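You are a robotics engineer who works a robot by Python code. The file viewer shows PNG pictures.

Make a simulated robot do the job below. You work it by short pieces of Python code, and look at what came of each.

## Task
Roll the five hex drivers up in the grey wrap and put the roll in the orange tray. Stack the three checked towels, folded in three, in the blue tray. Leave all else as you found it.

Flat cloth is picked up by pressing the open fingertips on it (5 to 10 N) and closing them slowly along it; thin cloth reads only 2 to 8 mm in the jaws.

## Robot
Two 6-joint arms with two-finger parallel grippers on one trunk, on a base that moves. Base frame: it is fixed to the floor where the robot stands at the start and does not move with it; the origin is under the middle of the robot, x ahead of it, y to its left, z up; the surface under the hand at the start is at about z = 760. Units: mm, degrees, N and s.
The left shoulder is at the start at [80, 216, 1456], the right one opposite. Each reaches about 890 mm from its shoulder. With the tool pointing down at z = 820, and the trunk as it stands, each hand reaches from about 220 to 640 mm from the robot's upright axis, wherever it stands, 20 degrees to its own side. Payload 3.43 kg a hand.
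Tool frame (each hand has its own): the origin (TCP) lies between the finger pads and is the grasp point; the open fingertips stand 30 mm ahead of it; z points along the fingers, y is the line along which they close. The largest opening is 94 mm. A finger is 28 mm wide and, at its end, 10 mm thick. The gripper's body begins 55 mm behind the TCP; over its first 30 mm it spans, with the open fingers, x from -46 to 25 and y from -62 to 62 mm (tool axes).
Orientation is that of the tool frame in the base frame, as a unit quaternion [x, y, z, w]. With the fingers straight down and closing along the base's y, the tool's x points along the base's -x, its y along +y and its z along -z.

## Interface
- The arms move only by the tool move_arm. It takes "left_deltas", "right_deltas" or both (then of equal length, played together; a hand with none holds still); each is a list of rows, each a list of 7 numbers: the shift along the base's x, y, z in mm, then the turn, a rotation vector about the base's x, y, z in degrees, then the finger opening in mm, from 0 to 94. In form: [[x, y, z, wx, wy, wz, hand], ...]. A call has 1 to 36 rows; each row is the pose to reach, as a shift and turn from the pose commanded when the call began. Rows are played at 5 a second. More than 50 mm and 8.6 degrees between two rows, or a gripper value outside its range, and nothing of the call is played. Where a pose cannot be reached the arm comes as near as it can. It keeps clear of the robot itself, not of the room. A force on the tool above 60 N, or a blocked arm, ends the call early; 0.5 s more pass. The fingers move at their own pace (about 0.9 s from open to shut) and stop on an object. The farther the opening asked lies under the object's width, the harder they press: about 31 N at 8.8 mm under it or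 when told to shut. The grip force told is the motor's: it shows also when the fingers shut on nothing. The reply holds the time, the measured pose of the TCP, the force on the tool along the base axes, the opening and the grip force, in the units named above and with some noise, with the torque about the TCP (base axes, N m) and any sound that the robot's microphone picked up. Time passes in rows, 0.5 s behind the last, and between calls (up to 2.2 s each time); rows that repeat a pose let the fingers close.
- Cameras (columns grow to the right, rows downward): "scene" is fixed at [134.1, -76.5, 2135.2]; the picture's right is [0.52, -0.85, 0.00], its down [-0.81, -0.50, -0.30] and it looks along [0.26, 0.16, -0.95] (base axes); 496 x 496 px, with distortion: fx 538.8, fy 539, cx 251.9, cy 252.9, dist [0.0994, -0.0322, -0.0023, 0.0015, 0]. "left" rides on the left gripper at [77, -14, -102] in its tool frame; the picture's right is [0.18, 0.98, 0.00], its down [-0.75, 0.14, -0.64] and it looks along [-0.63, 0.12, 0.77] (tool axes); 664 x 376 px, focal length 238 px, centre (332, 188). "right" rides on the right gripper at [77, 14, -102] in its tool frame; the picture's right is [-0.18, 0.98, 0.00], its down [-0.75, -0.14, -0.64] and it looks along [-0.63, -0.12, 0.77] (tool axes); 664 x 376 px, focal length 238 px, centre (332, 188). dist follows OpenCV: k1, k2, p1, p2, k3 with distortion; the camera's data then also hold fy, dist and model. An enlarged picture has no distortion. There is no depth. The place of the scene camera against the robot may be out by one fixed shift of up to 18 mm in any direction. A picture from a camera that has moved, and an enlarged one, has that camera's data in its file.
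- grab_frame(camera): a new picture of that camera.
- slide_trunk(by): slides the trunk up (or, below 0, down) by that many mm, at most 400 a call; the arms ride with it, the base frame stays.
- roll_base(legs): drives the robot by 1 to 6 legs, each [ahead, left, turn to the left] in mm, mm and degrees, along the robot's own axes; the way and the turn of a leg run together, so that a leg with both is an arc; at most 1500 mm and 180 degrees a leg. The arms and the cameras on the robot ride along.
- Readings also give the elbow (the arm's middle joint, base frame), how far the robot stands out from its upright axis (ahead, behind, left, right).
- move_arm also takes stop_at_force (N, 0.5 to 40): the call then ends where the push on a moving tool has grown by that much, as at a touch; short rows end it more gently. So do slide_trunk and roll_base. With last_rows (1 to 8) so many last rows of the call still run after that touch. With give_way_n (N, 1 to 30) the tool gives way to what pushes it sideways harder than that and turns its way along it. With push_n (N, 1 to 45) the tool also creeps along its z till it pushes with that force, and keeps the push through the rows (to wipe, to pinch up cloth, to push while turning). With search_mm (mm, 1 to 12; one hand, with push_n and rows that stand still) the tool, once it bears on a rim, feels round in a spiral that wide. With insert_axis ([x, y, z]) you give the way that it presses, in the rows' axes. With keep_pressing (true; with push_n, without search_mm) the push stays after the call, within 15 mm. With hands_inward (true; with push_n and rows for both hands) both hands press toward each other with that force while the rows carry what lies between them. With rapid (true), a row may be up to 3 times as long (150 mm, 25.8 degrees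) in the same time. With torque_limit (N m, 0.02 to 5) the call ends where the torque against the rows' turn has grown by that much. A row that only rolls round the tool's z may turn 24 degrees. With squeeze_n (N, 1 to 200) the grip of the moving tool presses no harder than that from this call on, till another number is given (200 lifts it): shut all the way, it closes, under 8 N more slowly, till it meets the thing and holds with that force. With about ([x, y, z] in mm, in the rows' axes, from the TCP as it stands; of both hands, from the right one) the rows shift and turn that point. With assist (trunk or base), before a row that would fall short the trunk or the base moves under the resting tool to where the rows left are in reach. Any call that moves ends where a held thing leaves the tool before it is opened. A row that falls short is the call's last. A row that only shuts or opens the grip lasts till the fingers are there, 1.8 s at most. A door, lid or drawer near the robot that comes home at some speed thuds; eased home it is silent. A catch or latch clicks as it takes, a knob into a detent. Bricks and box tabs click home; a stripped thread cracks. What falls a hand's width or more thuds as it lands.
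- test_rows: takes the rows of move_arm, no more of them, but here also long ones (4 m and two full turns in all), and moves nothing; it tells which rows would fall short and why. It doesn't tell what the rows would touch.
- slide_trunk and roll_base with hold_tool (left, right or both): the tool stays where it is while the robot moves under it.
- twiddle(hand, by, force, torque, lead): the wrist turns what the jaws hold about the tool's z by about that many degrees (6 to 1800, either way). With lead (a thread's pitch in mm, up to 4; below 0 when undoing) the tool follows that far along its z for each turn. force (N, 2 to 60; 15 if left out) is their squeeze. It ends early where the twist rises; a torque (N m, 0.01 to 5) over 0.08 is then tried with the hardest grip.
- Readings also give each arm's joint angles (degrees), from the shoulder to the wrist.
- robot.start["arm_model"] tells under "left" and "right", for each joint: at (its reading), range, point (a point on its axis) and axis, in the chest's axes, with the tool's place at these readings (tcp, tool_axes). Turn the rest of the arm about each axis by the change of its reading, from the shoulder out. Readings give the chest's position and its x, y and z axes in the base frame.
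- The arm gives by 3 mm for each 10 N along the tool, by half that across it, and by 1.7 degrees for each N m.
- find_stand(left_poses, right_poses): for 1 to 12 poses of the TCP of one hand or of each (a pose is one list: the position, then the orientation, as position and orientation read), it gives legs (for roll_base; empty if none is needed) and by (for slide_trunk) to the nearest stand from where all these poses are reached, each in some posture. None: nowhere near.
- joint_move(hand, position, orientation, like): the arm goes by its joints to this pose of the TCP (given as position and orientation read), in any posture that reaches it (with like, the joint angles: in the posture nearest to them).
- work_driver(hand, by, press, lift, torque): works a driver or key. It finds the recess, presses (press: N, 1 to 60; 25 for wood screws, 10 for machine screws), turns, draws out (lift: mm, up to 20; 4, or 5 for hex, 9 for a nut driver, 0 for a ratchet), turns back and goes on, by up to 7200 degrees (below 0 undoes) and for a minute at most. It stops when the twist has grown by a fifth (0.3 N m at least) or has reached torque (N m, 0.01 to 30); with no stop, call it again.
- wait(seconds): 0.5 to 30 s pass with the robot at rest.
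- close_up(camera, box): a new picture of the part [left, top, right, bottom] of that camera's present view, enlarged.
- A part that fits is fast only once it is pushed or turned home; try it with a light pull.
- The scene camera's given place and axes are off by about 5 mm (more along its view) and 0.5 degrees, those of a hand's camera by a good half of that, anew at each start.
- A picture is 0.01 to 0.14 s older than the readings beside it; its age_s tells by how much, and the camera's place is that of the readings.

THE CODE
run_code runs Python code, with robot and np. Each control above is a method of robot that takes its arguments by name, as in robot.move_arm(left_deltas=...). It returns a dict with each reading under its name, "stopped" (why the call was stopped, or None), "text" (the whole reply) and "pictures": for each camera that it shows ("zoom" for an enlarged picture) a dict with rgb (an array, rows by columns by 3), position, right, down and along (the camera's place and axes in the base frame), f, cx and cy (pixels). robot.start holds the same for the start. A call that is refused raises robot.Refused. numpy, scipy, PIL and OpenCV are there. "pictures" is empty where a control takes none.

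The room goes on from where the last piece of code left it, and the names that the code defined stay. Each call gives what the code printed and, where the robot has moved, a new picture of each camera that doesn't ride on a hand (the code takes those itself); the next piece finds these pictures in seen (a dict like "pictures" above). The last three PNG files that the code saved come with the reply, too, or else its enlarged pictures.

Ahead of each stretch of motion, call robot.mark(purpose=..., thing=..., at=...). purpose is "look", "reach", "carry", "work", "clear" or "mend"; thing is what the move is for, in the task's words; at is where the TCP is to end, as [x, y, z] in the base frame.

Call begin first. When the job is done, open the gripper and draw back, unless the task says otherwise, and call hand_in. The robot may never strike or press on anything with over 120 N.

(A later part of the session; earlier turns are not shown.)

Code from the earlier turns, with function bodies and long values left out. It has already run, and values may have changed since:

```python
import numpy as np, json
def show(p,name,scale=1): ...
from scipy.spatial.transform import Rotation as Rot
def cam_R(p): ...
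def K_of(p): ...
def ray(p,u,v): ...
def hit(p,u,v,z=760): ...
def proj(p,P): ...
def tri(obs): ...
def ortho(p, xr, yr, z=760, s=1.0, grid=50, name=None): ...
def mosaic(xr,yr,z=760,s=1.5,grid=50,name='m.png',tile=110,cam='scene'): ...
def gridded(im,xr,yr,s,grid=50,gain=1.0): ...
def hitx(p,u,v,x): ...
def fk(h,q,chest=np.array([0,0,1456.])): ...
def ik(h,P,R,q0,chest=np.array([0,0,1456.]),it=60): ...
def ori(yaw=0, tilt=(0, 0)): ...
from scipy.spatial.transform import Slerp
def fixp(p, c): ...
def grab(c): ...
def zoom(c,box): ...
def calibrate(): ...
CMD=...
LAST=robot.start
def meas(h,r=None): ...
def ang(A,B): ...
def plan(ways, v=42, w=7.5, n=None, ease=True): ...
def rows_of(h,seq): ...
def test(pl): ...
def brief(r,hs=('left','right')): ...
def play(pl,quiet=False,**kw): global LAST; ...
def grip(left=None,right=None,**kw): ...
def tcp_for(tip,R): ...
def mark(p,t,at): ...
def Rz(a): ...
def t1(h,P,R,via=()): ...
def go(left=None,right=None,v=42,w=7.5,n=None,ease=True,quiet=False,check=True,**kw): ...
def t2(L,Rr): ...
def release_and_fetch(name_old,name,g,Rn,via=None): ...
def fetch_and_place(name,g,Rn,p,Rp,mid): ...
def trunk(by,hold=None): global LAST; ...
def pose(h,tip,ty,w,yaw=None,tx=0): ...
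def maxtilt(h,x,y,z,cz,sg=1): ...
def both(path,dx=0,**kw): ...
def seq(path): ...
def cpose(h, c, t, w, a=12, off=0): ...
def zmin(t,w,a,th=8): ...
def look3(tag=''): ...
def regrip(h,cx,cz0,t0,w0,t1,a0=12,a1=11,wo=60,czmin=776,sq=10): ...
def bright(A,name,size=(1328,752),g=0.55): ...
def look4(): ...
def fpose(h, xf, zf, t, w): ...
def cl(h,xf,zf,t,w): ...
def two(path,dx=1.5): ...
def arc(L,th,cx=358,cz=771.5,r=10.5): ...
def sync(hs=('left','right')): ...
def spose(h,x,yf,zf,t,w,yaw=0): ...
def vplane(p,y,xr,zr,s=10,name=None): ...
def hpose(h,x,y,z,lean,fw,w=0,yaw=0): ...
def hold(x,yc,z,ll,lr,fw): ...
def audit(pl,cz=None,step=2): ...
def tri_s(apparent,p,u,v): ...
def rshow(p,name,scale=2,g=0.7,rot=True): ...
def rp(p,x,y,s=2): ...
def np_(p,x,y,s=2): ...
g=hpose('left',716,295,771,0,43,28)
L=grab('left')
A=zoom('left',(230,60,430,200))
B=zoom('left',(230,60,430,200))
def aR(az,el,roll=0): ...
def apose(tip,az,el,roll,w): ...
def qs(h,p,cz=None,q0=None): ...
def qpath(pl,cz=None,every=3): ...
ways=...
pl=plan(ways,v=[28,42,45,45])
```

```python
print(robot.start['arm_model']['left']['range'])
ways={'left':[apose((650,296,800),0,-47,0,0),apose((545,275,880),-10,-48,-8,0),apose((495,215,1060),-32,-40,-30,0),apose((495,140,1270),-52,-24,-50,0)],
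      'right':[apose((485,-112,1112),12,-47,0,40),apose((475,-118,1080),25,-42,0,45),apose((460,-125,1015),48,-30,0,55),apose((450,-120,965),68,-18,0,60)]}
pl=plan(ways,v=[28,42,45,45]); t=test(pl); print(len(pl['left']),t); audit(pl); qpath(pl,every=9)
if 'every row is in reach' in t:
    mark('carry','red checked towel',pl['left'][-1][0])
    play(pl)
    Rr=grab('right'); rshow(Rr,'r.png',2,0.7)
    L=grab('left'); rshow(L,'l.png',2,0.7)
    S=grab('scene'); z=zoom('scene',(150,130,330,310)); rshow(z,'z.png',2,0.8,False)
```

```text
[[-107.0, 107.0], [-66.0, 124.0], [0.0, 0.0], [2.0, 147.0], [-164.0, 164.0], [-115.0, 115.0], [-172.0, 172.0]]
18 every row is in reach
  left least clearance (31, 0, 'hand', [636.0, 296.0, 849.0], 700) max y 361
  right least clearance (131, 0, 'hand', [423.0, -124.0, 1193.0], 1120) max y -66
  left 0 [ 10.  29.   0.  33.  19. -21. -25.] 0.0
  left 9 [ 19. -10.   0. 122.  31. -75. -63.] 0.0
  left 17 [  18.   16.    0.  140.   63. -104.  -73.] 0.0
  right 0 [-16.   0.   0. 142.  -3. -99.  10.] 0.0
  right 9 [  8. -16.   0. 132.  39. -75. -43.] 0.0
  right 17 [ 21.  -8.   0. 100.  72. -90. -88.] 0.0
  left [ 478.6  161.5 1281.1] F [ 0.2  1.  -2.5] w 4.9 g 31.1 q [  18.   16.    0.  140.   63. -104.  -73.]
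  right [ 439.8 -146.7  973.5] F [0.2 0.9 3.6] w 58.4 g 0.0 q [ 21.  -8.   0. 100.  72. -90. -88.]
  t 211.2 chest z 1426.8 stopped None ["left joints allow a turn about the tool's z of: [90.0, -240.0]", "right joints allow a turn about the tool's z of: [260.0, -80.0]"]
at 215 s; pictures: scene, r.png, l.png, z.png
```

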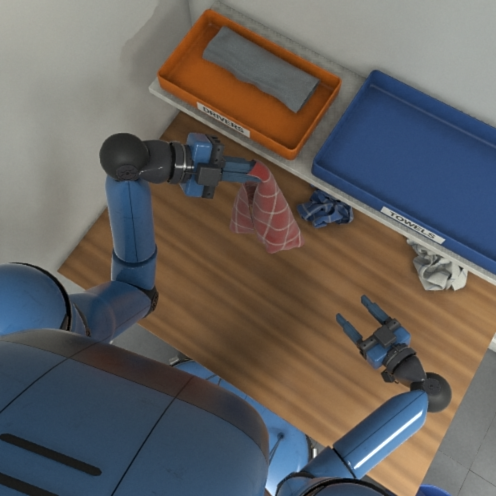

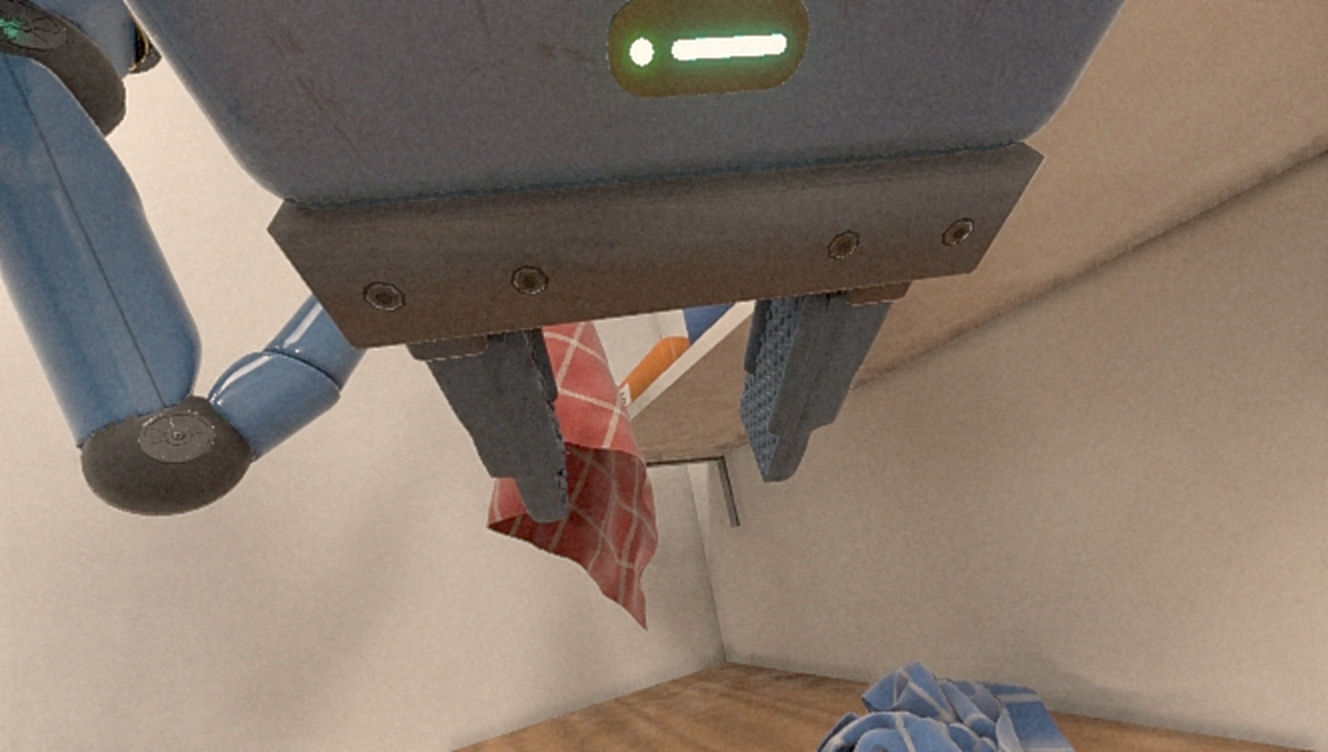

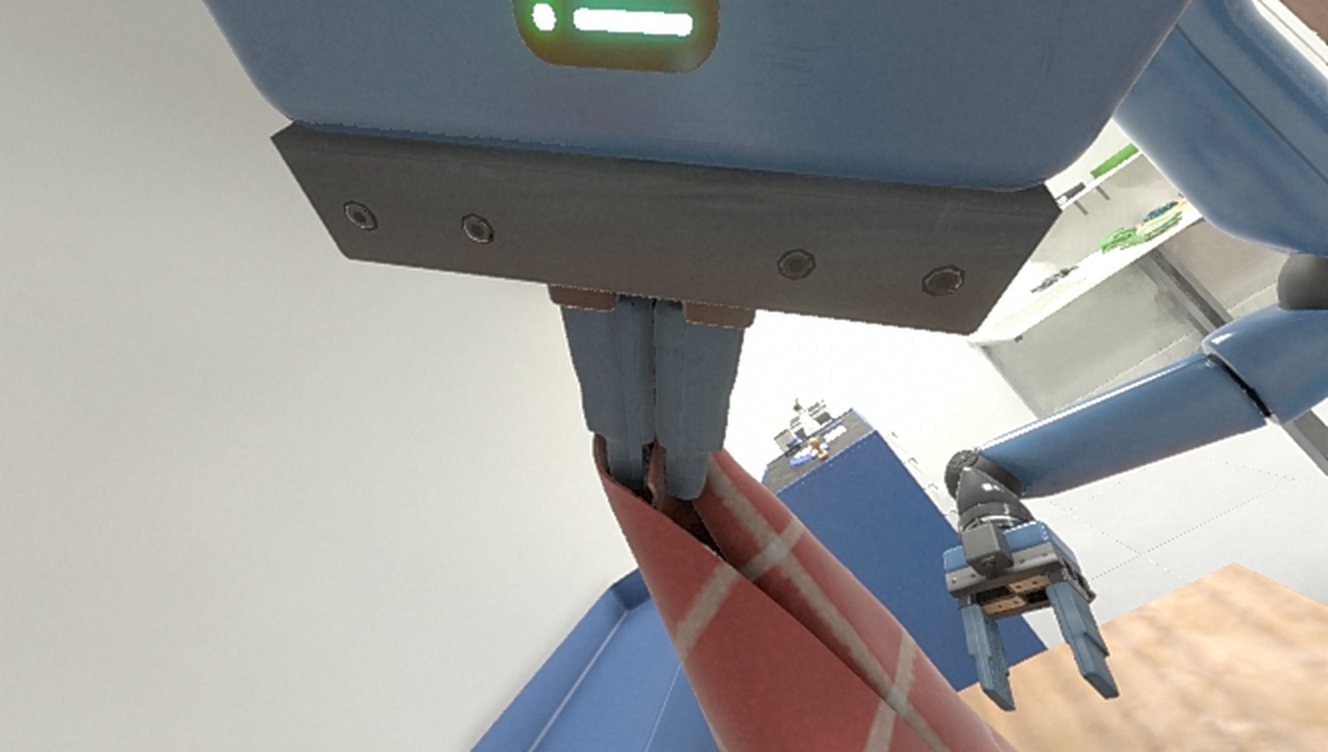

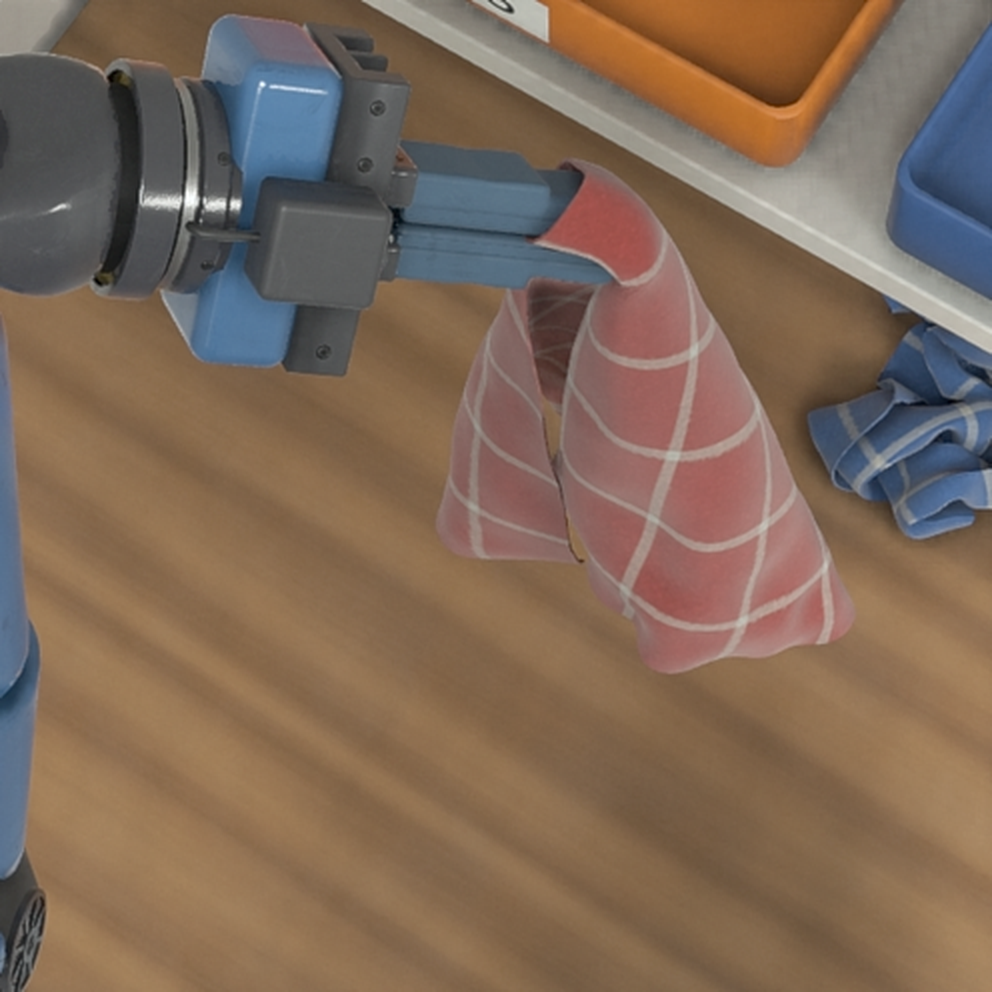

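```python
A=zoom('right',(290,50,470,225)); rshow(A,'a.png',2,0.6)
Z=zoom('scene',(222,150,312,260)); rshow(Z,'z.png',2,0.7,False)
Lz=zoom('left',(150,0,400,180)); rshow(Lz,'l.png',2,0.7)
```

```text
at 220 s; pictures: a.png, z.png, l.png
```

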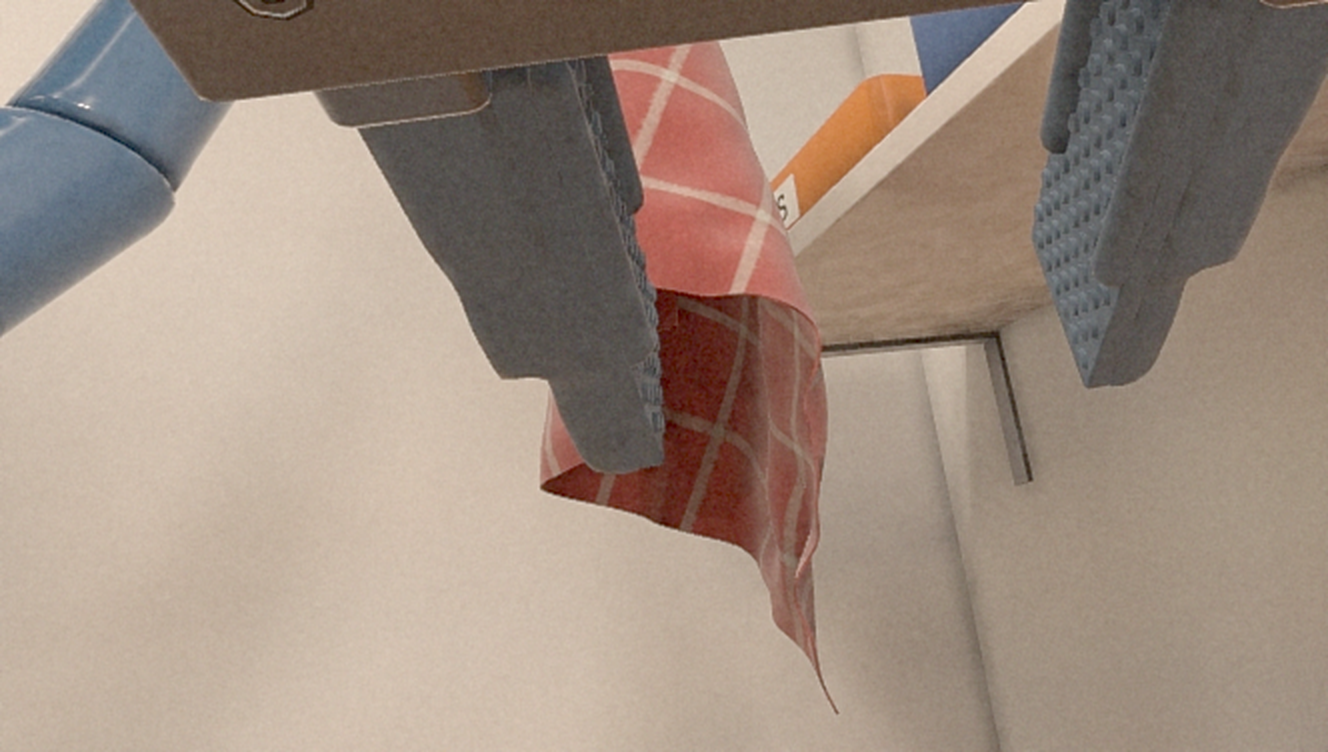

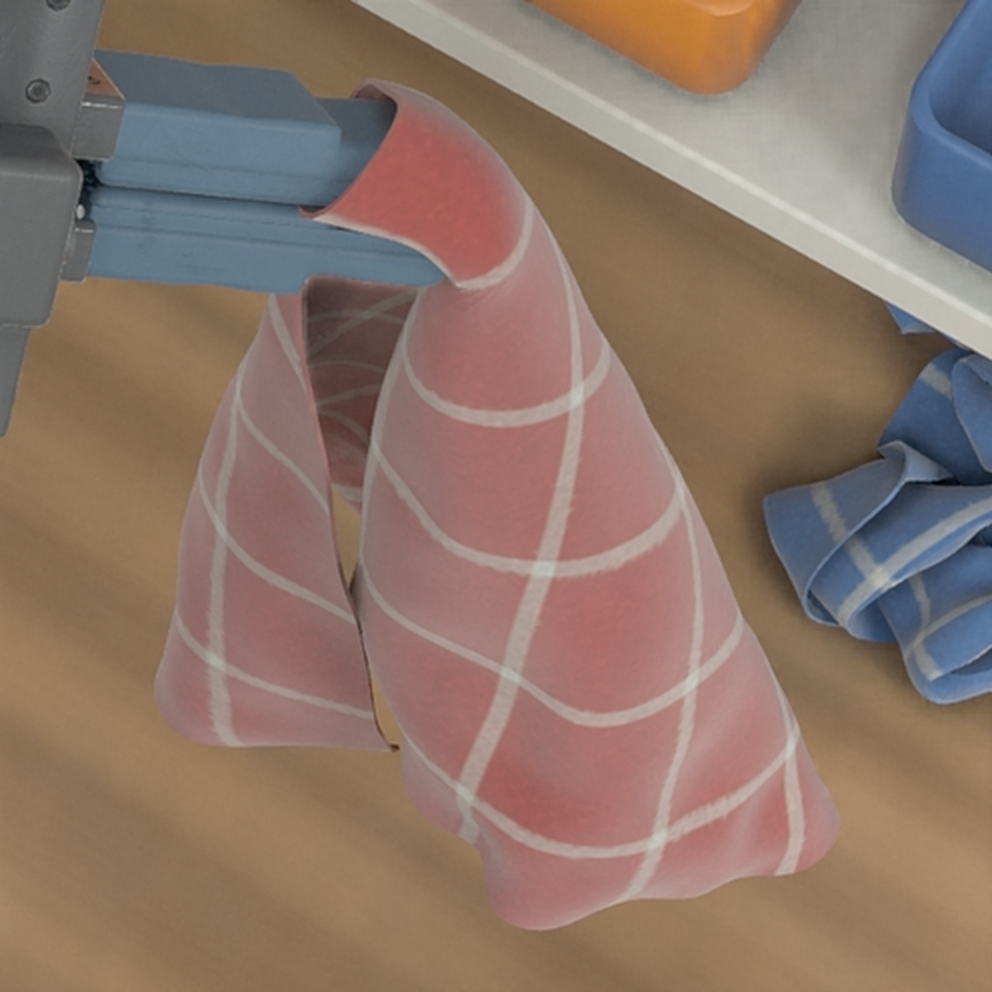

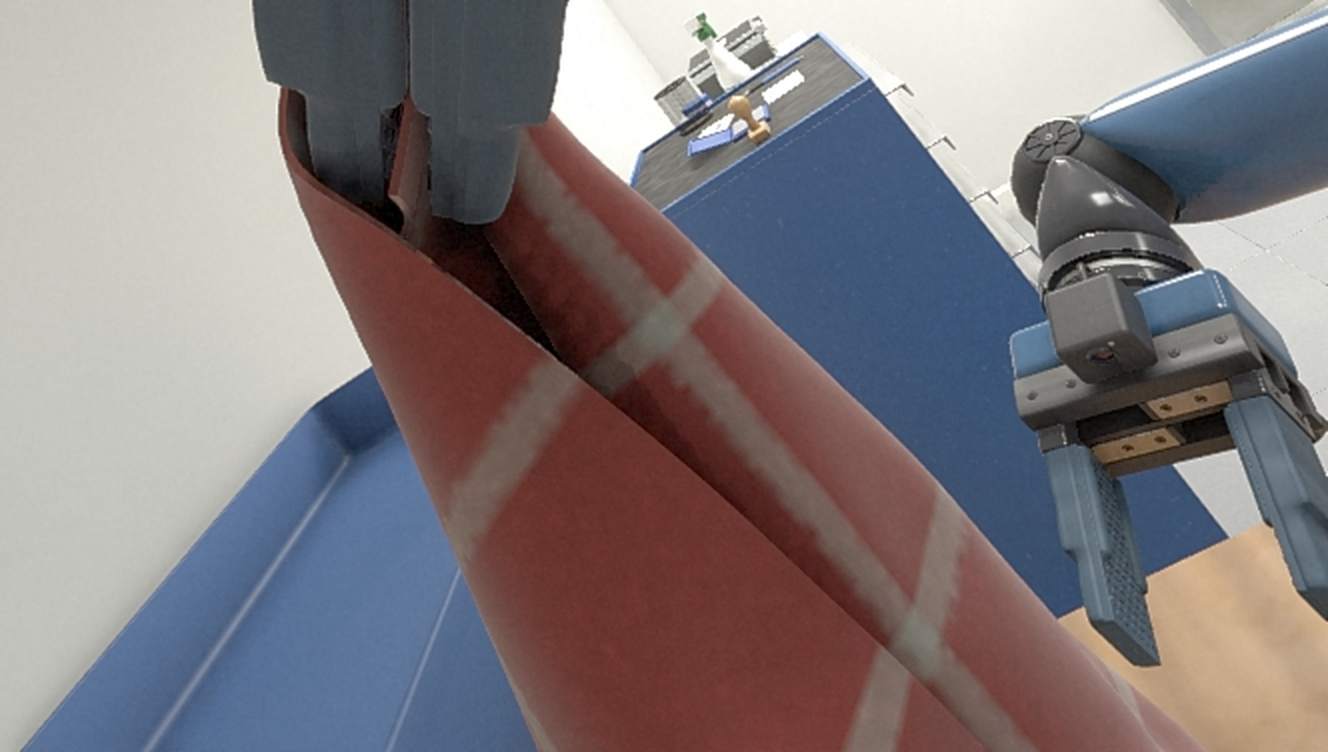

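```python
for nm,a,c in [('edge stripe2',(740,292),(790,870)),('cross',(765,217),(793,737)),('cross b',(672,77),(693,680)),('cross c',(672,77),(657,840)),('cross d',(765,217),(657,840)),('edge d',(740,292),(635,897)),('left sil',(542,487),(160,715)),('left stripe',(555,470),(230,745))]:
    print(nm,tri([rp(A,*a),np_(Z,*c)]))
for z in (1020,1000,980,960,940): print(z,hit(*np_(Z,395,750),z),hit(*np_(Z,372,716),z+40))
for y in (100,140,180,220):
    p,u,v=rp(A,838,712); r=ray(p,u,v); o=np.array(p['position']); print('tip',o+r*(y-o[1])/r[1])
```

```text
edge stripe2 (array([ 495. ,   38.7, 1018.2]), [1.355454015728312, 1.3554540157283372])
cross (array([ 513.6,   52.1, 1048.3]), [1.965753996239332, 1.9657539962392867])
cross b (array([ 492.4,   70.5, 1110.4]), [1.0391775805622243, 1.0391775805623737])
cross c (array([ 473.3,   54.6, 1095.5]), [12.402140155176225, 12.402140155176173])
cross d (array([ 495.1,   58.5, 1042.8]), [18.0588876998391, 18.058887699839183])
edge d (array([ 485.6,   60.4, 1018.7]), [15.651322150907161, 15.651322150906928])
left sil (array([458.5, 195.9, 986.3]), [0.7181056664568215, 0.7181056664567309])
left stripe (array([460.2, 176. , 989.7]), [0.507232796328615, 0.5072327963288032])
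1020 [ 471.9  134.7 1020. ] [ 464.   136.3 1060. ]
1000 [ 478.   138.4 1000. ] [ 470.2  140.2 1040. ]
980 [484.1 142.1 980. ] [ 476.4  144.1 1020. ]
960 [490.2 145.8 960. ] [ 482.6  147.9 1000. ]
940 [496.3 149.5 940. ] [488.8 151.8 980. ]
tip [530.7 100.  890.5]
tip [547.6 140.  885.6]
tip [564.6 180.  880.8]
tip [581.6 220.  875.9]
at 220 s; pictures: none, as the robot has not moved
```

```python
ways={'right':[apose((432,75,962),65,22,0,50)]}
pl=plan(ways); t=test(pl); print(len(pl['right']),t); audit(pl); qpath(pl,every=9)
if 'every row is in reach' in t:
    mark('reach','red checked towel',pl['right'][-1][0])
    play(pl)
    Rr=grab('right'); rshow(Rr,'r.png',2,0.7)
    A=zoom('right',(230,40,440,200)); rshow(A,'a.png',2,0.6)
    Z=zoom('scene',(222,150,312,260)); rshow(Z,'z.png',2,0.7,False)
```

```text
7 every row is in reach
  right least clearance (55, 6, 'cam', [380.0, -4.0, 841.0], 700) max y 49
  right 0 [ 19.  -9.   0.  98.  76. -87. -90.] 0.0
  right 6 [ -20.   -3.    0.   63.  135.  -68. -138.] 0.0
  right [420.8  50.  949.7] F [1.  2.3 2.9] w 50.4 g 0.0 q [ -20.   -3.    0.   63.  135.  -67. -138.]
  t 225.4 chest z 1426.8 stopped None ["right joints allow a turn about the tool's z of: [310.0, -30.0]"]
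at 229 s; pictures: scene, r.png, a.png, z.png
```

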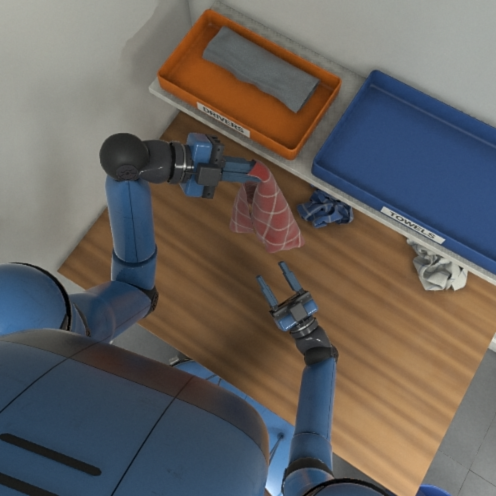

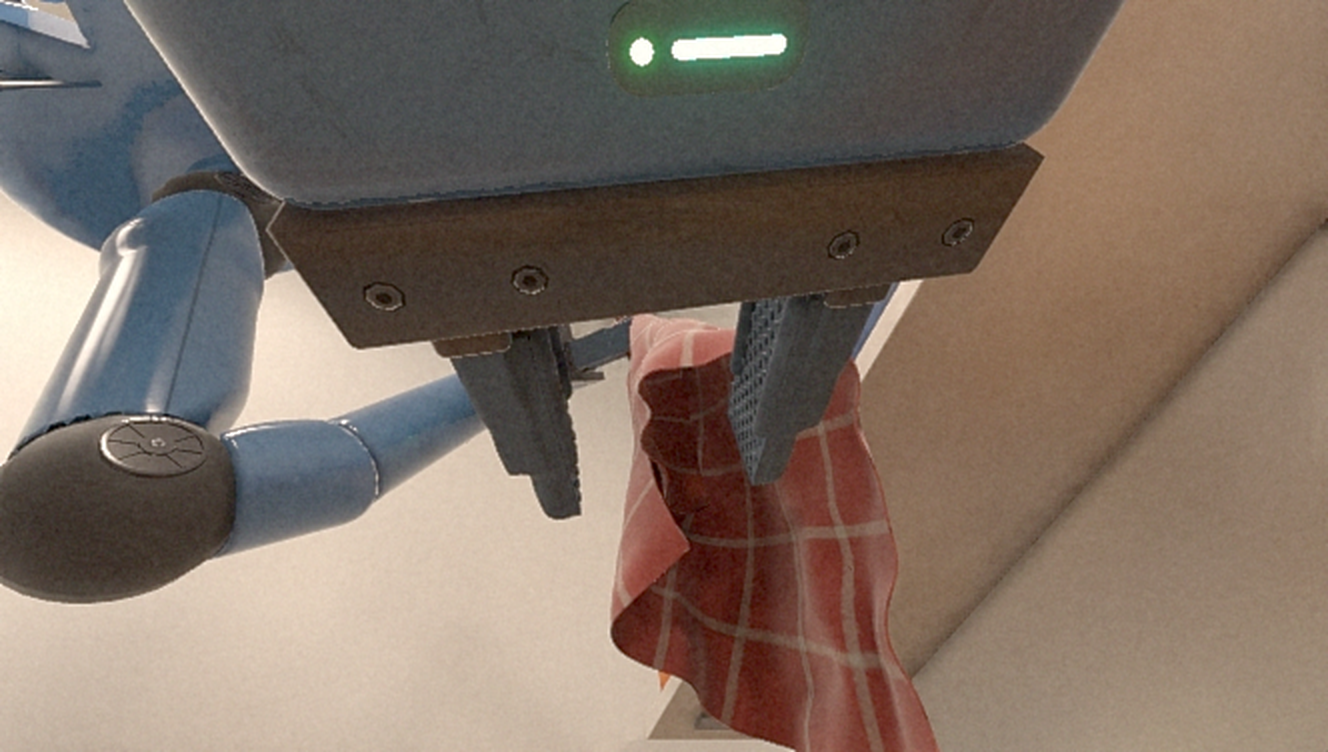

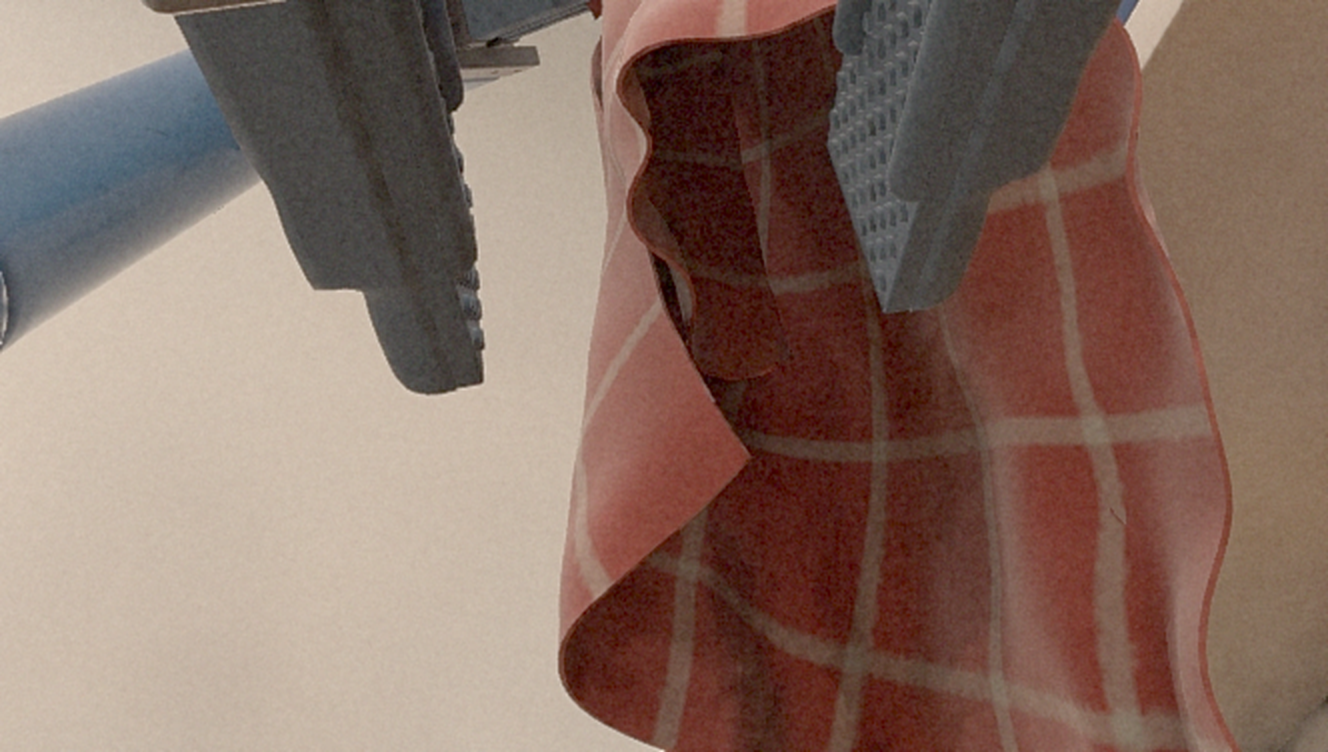

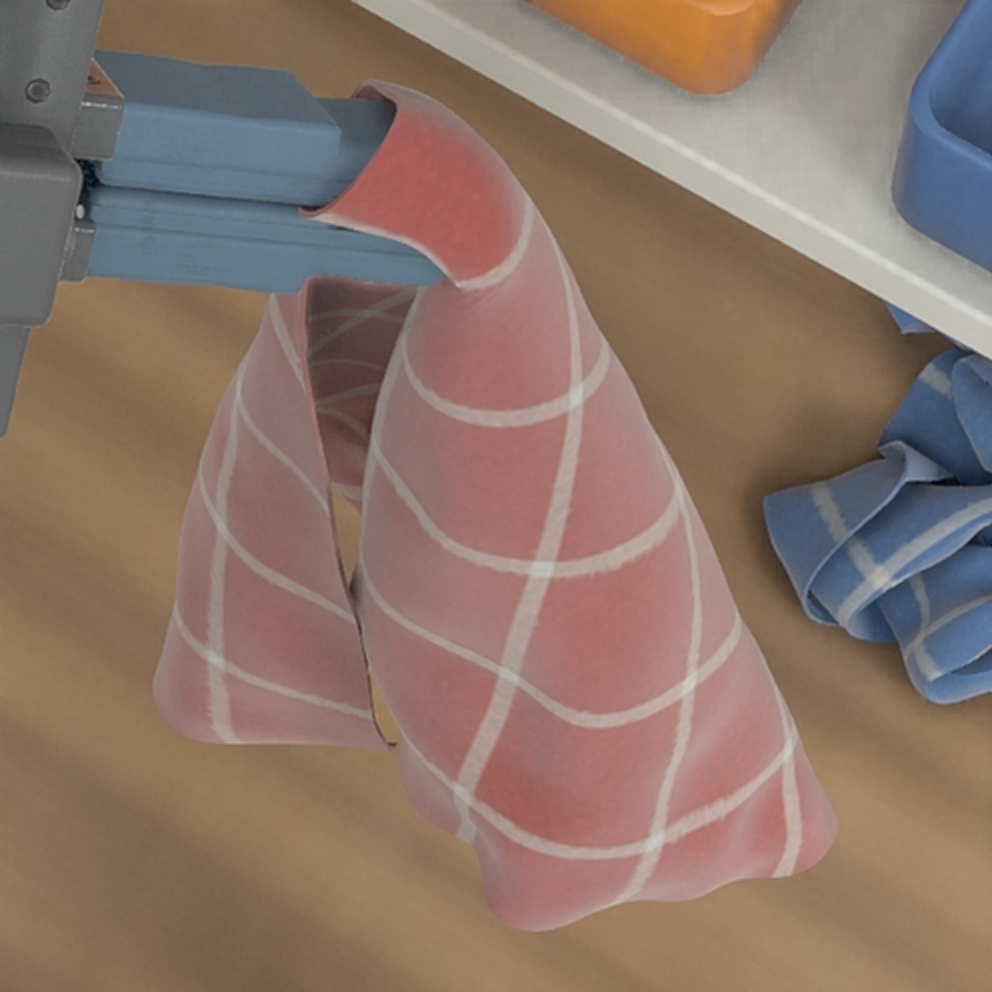

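```python
for nm,a,c in [('corner',(750,457),(390,748)),('low stripe',(608,590),(230,743)),('vert stripe',(660,308),(371,716)),('cross',(580,440),(215,662))]:
    print(nm,tri([rp(A,*a),np_(Z,*c)]))
for z in (1000,1010,1020): print('other corner',hit(*rp(A,790,360),z),hit(*rp(A,700,372),z),hit(*rp(A,630,215),z),hit(*rp(A,622,80),z))
```

```text
corner (array([480.1, 140.5, 994. ]), [0.5236932383754551, 0.5236932383754199])
low stripe (array([461.9, 175.9, 989.5]), [0.8335229646504612, 0.8335229646504505])
vert stripe (array([ 470.2,  141.3, 1037.6]), [0.7259283923570895, 0.7259283923569837])
cross (array([ 463.6,  180.7, 1034.4]), [0.25665051420563295, 0.2566505142056582])
other corner [ 482.2  120.1 1000. ] [ 465.6  126.6 1000. ] [ 440.    95.4 1000. ] [ 429.6   70.6 1000. ]
other corner [ 488.7  128.  1010. ] [ 471.1  134.9 1010. ] [ 443.8  101.7 1010. ] [ 432.7   75.3 1010. ]
other corner [ 495.1  136.  1020. ] [ 476.5  143.2 1020. ] [ 447.6  108.1 1020. ] [ 435.9   80.1 1020. ]
at 229 s; pictures: none, as the robot has not moved
```

```python
g=apose((473,165,1008),74,31,0,44)
pre=apose(np.array((473,165,1008))-50*g[1][:,2],73,29,0,44)
mark('reach','red checked towel',g[0])
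go(right=[pre,g],v=[30,20])
A=zoom('right',(230,40,440,200)); rshow(A,'a.png',2,0.55)
Z=zoom('scene',(222,180,312,270)); rshow(Z,'z.png',2,0.7,False)
```

```text
right [466.2 140.6 991.6] F [ 1.7 -1.2  3.3] w 45.4 g 0.0 q [ -29.   16.    0.   41.  142.  -76. -143.]
  t 231.7 chest z 1426.8 stopped None ["right joints allow a turn about the tool's z of: [310.0, -30.0]"]
at 234 s; pictures: scene, a.png, z.png
```

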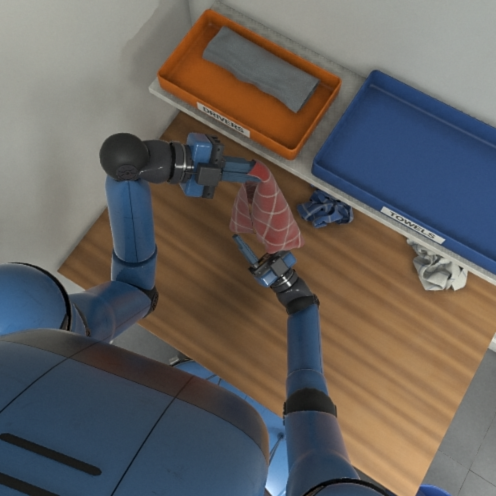

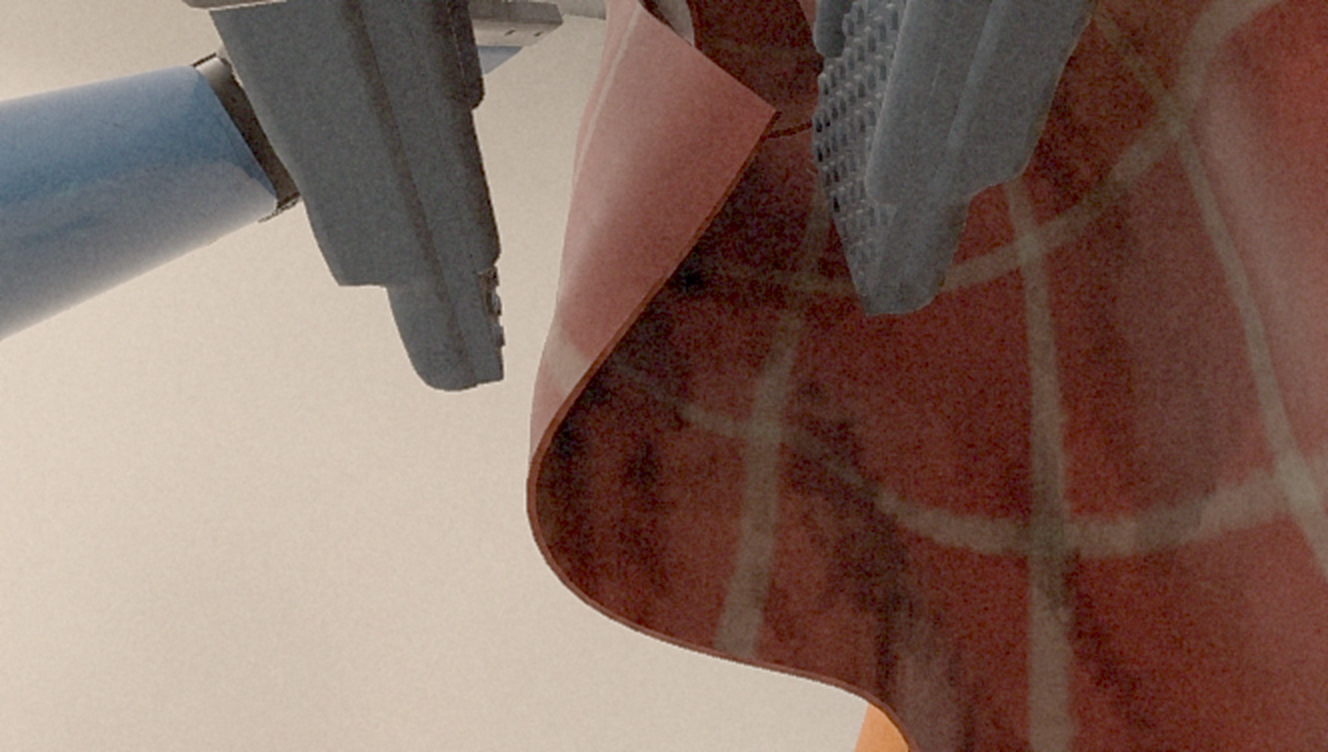

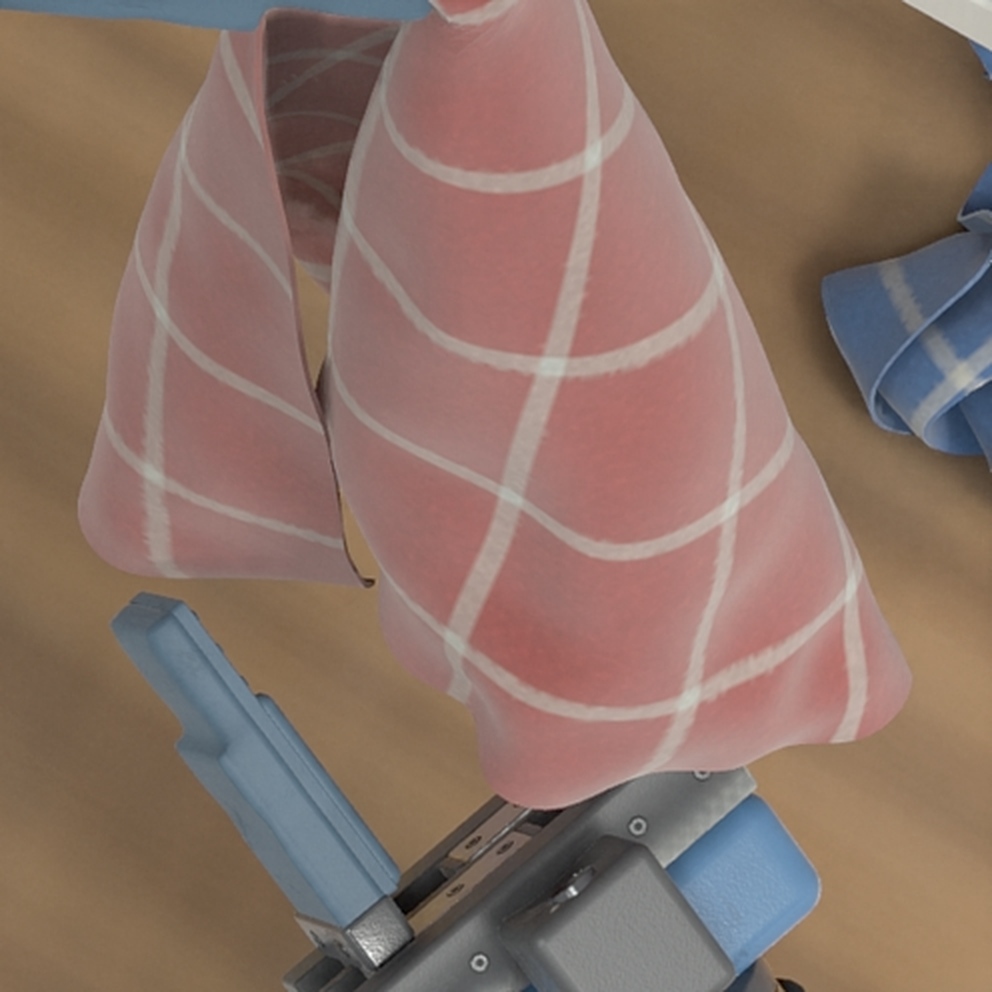

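```python
P,R=meas('right')
for nm,a,c in [('corner',(777,112),(374,582)),('low stripe',(585,375),(172,576))]:
    X,e=tri([rp(A,*a),np_(Z,*c)]); print(nm,X,e,R.T@(X-P))
```

```text
corner [480.1 139.7 995.5] [0.2504914137955753, 0.2504914137954475] [ -1.8 -13.5   4.6]
low stripe [461.5 175.7 991.7] [0.718089203933391, 0.7180892039332671] [16.6 14.4 27.8]
at 234 s; pictures: none, as the robot has not moved
```

```python
grip(right=0)
def pair(x,z,fw,yl,yr,ll=8,lr=22,w=0,dxl=0,dxr=0,dzl=0,dzr=0):
    return hpose('left',x+dxl,yl,z+dzl,ll,fw,w,-90),hpose('right',x+dxr,yr,z+dzr,lr,fw,w,90)
fl,fr=pair(470,1075,28,120,-120)
def sl(a,b,f,tip,w=0):
    R=Slerp([0,1],Rot.from_matrix(np.array([a[1],b[1]])))(f).as_matrix();return (tcp_for(tip,R),R,w)
l0,r0=tuple(CMD['left']),tuple(CMD['right'])
ways={'left':[sl(l0,fl,.2,(490,140,1240)),sl(l0,fl,.6,(482,132,1165)),fl],
      'right':[sl(r0,fr,.18,(425,115,1005)),sl(r0,fr,.6,(425,5,1030)),fr]}
pl=plan(ways,v=35); t=test(pl); print(len(pl['left']),t); audit(pl); qpath(pl,every=4)
print([round(np.linalg.norm((a[0]+30*a[1][:,2])-(b[0]+30*b[1][:,2]))) for a,b in zip(pl['left'],pl['right'])])
A=zoom('right',(230,40,440,200)); rshow(A,'a.png',2,0.55)
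```

```text
right [465.9 140.1 991.7] F [ 1.2 -0.2  3.2] w 2.0 g 31.0 q [ -29.   16.    0.   41.  142.  -76. -142.]
  t 237.2 chest z 1426.8 stopped None ["right joints allow a turn about the tool's z of: [310.0, -30.0]"]
15 every row is in reach
  left least clearance (121, 14, 'hand', [424.0, 134.0, 1162.0], 1100) max y 353
  right least clearance (91, 0, 'fore', [402.0, -47.0, 899.0], 700) max y 126
  left 0 [  18.   16.    0.  141.   61. -106.  -73.] 0.0
  left 4 [  11.   13.    0.  143.   45. -112.  -75.] 0.0
  left 8 [   2.    9.    0.  143.   27. -114.  -78.] 0.0
  left 12 [  -9.    4.    0.  139.    8. -111.  -79.] 0.0
  left 14 [ -13.    2.    0.  137.    2. -110.  -78.] 0.0
  right 0 [ -28.   10.    0.   53.  137.  -71. -138.] 0.0
  right 4 [ -14.  -10.    0.   96.   94.  -59. -107.] 0.0
  right 8 [ -5. -14.   0. 122.  57. -74. -84.] 0.0
  right 12 [ -1.  -5.   0. 134.  31. -98. -79.] 0.0
  right 14 [  -2.    1.    0.  135.   22. -106.  -82.] 0.0
[260, 253, 245, 235, 224, 214, 205, 197, 194, 193, 196, 202, 214, 230, 240]
at 238 s; pictures: scene, a.png
```

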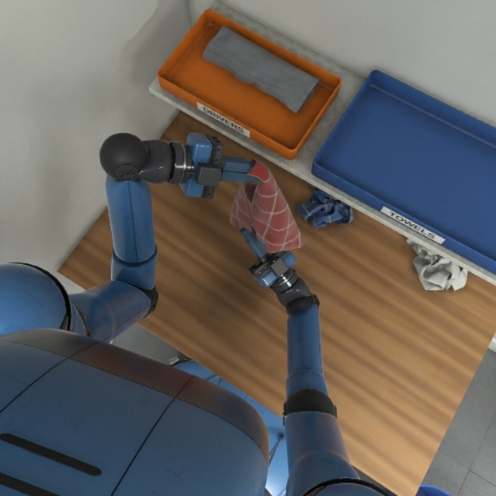

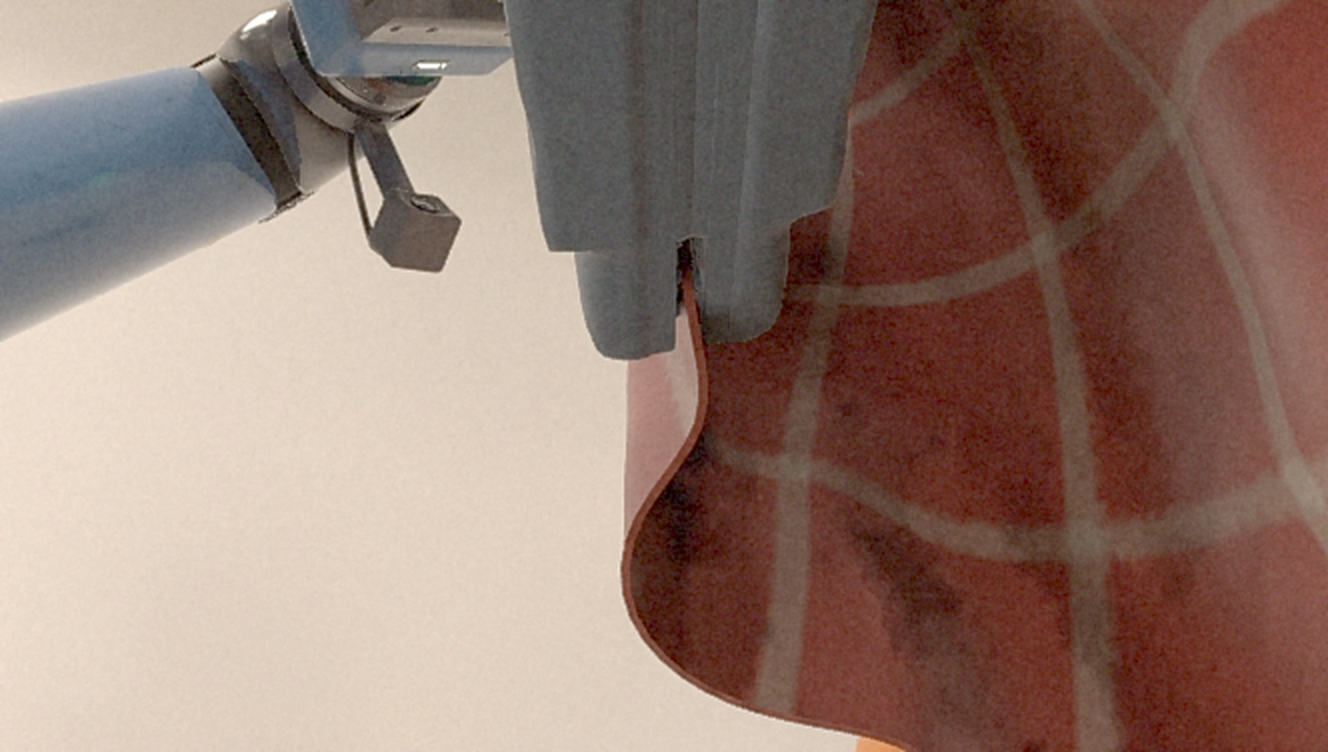

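```python
mark('work','red checked towel',fr[0])
play(pl)
def looks(box=(200,150,400,350)):
    global L,Rr,Z
    L=grab('left'); rshow(L,'l.png',2,0.7)
    Rr=grab('right'); rshow(Rr,'r.png',2,0.7)
    Z=zoom('scene',box); rshow(Z,'z.png',2,0.75,False)
looks((220,170,380,330))
```

```text
left [ 456.5  122.5 1100. ] F [ 1.3 -3.4  0.7] w 4.8 g 30.9 q [ -13.    2.    0.  136.    2. -109.  -78.]
  right [ 456.9 -130.3 1099.1] F [-0.6  5.4  1.3] w 2.0 g 30.8 q [  -2.    0.    0.  136.   22. -106.  -82.]
  t 241.4 chest z 1426.8 stopped None ["left joints allow a turn about the tool's z of: [90.0, -250.0]", "right joints allow a turn about the tool's z of: [250.0, -90.0]"]
at 245 s; pictures: scene, l.png, r.png, z.png
```

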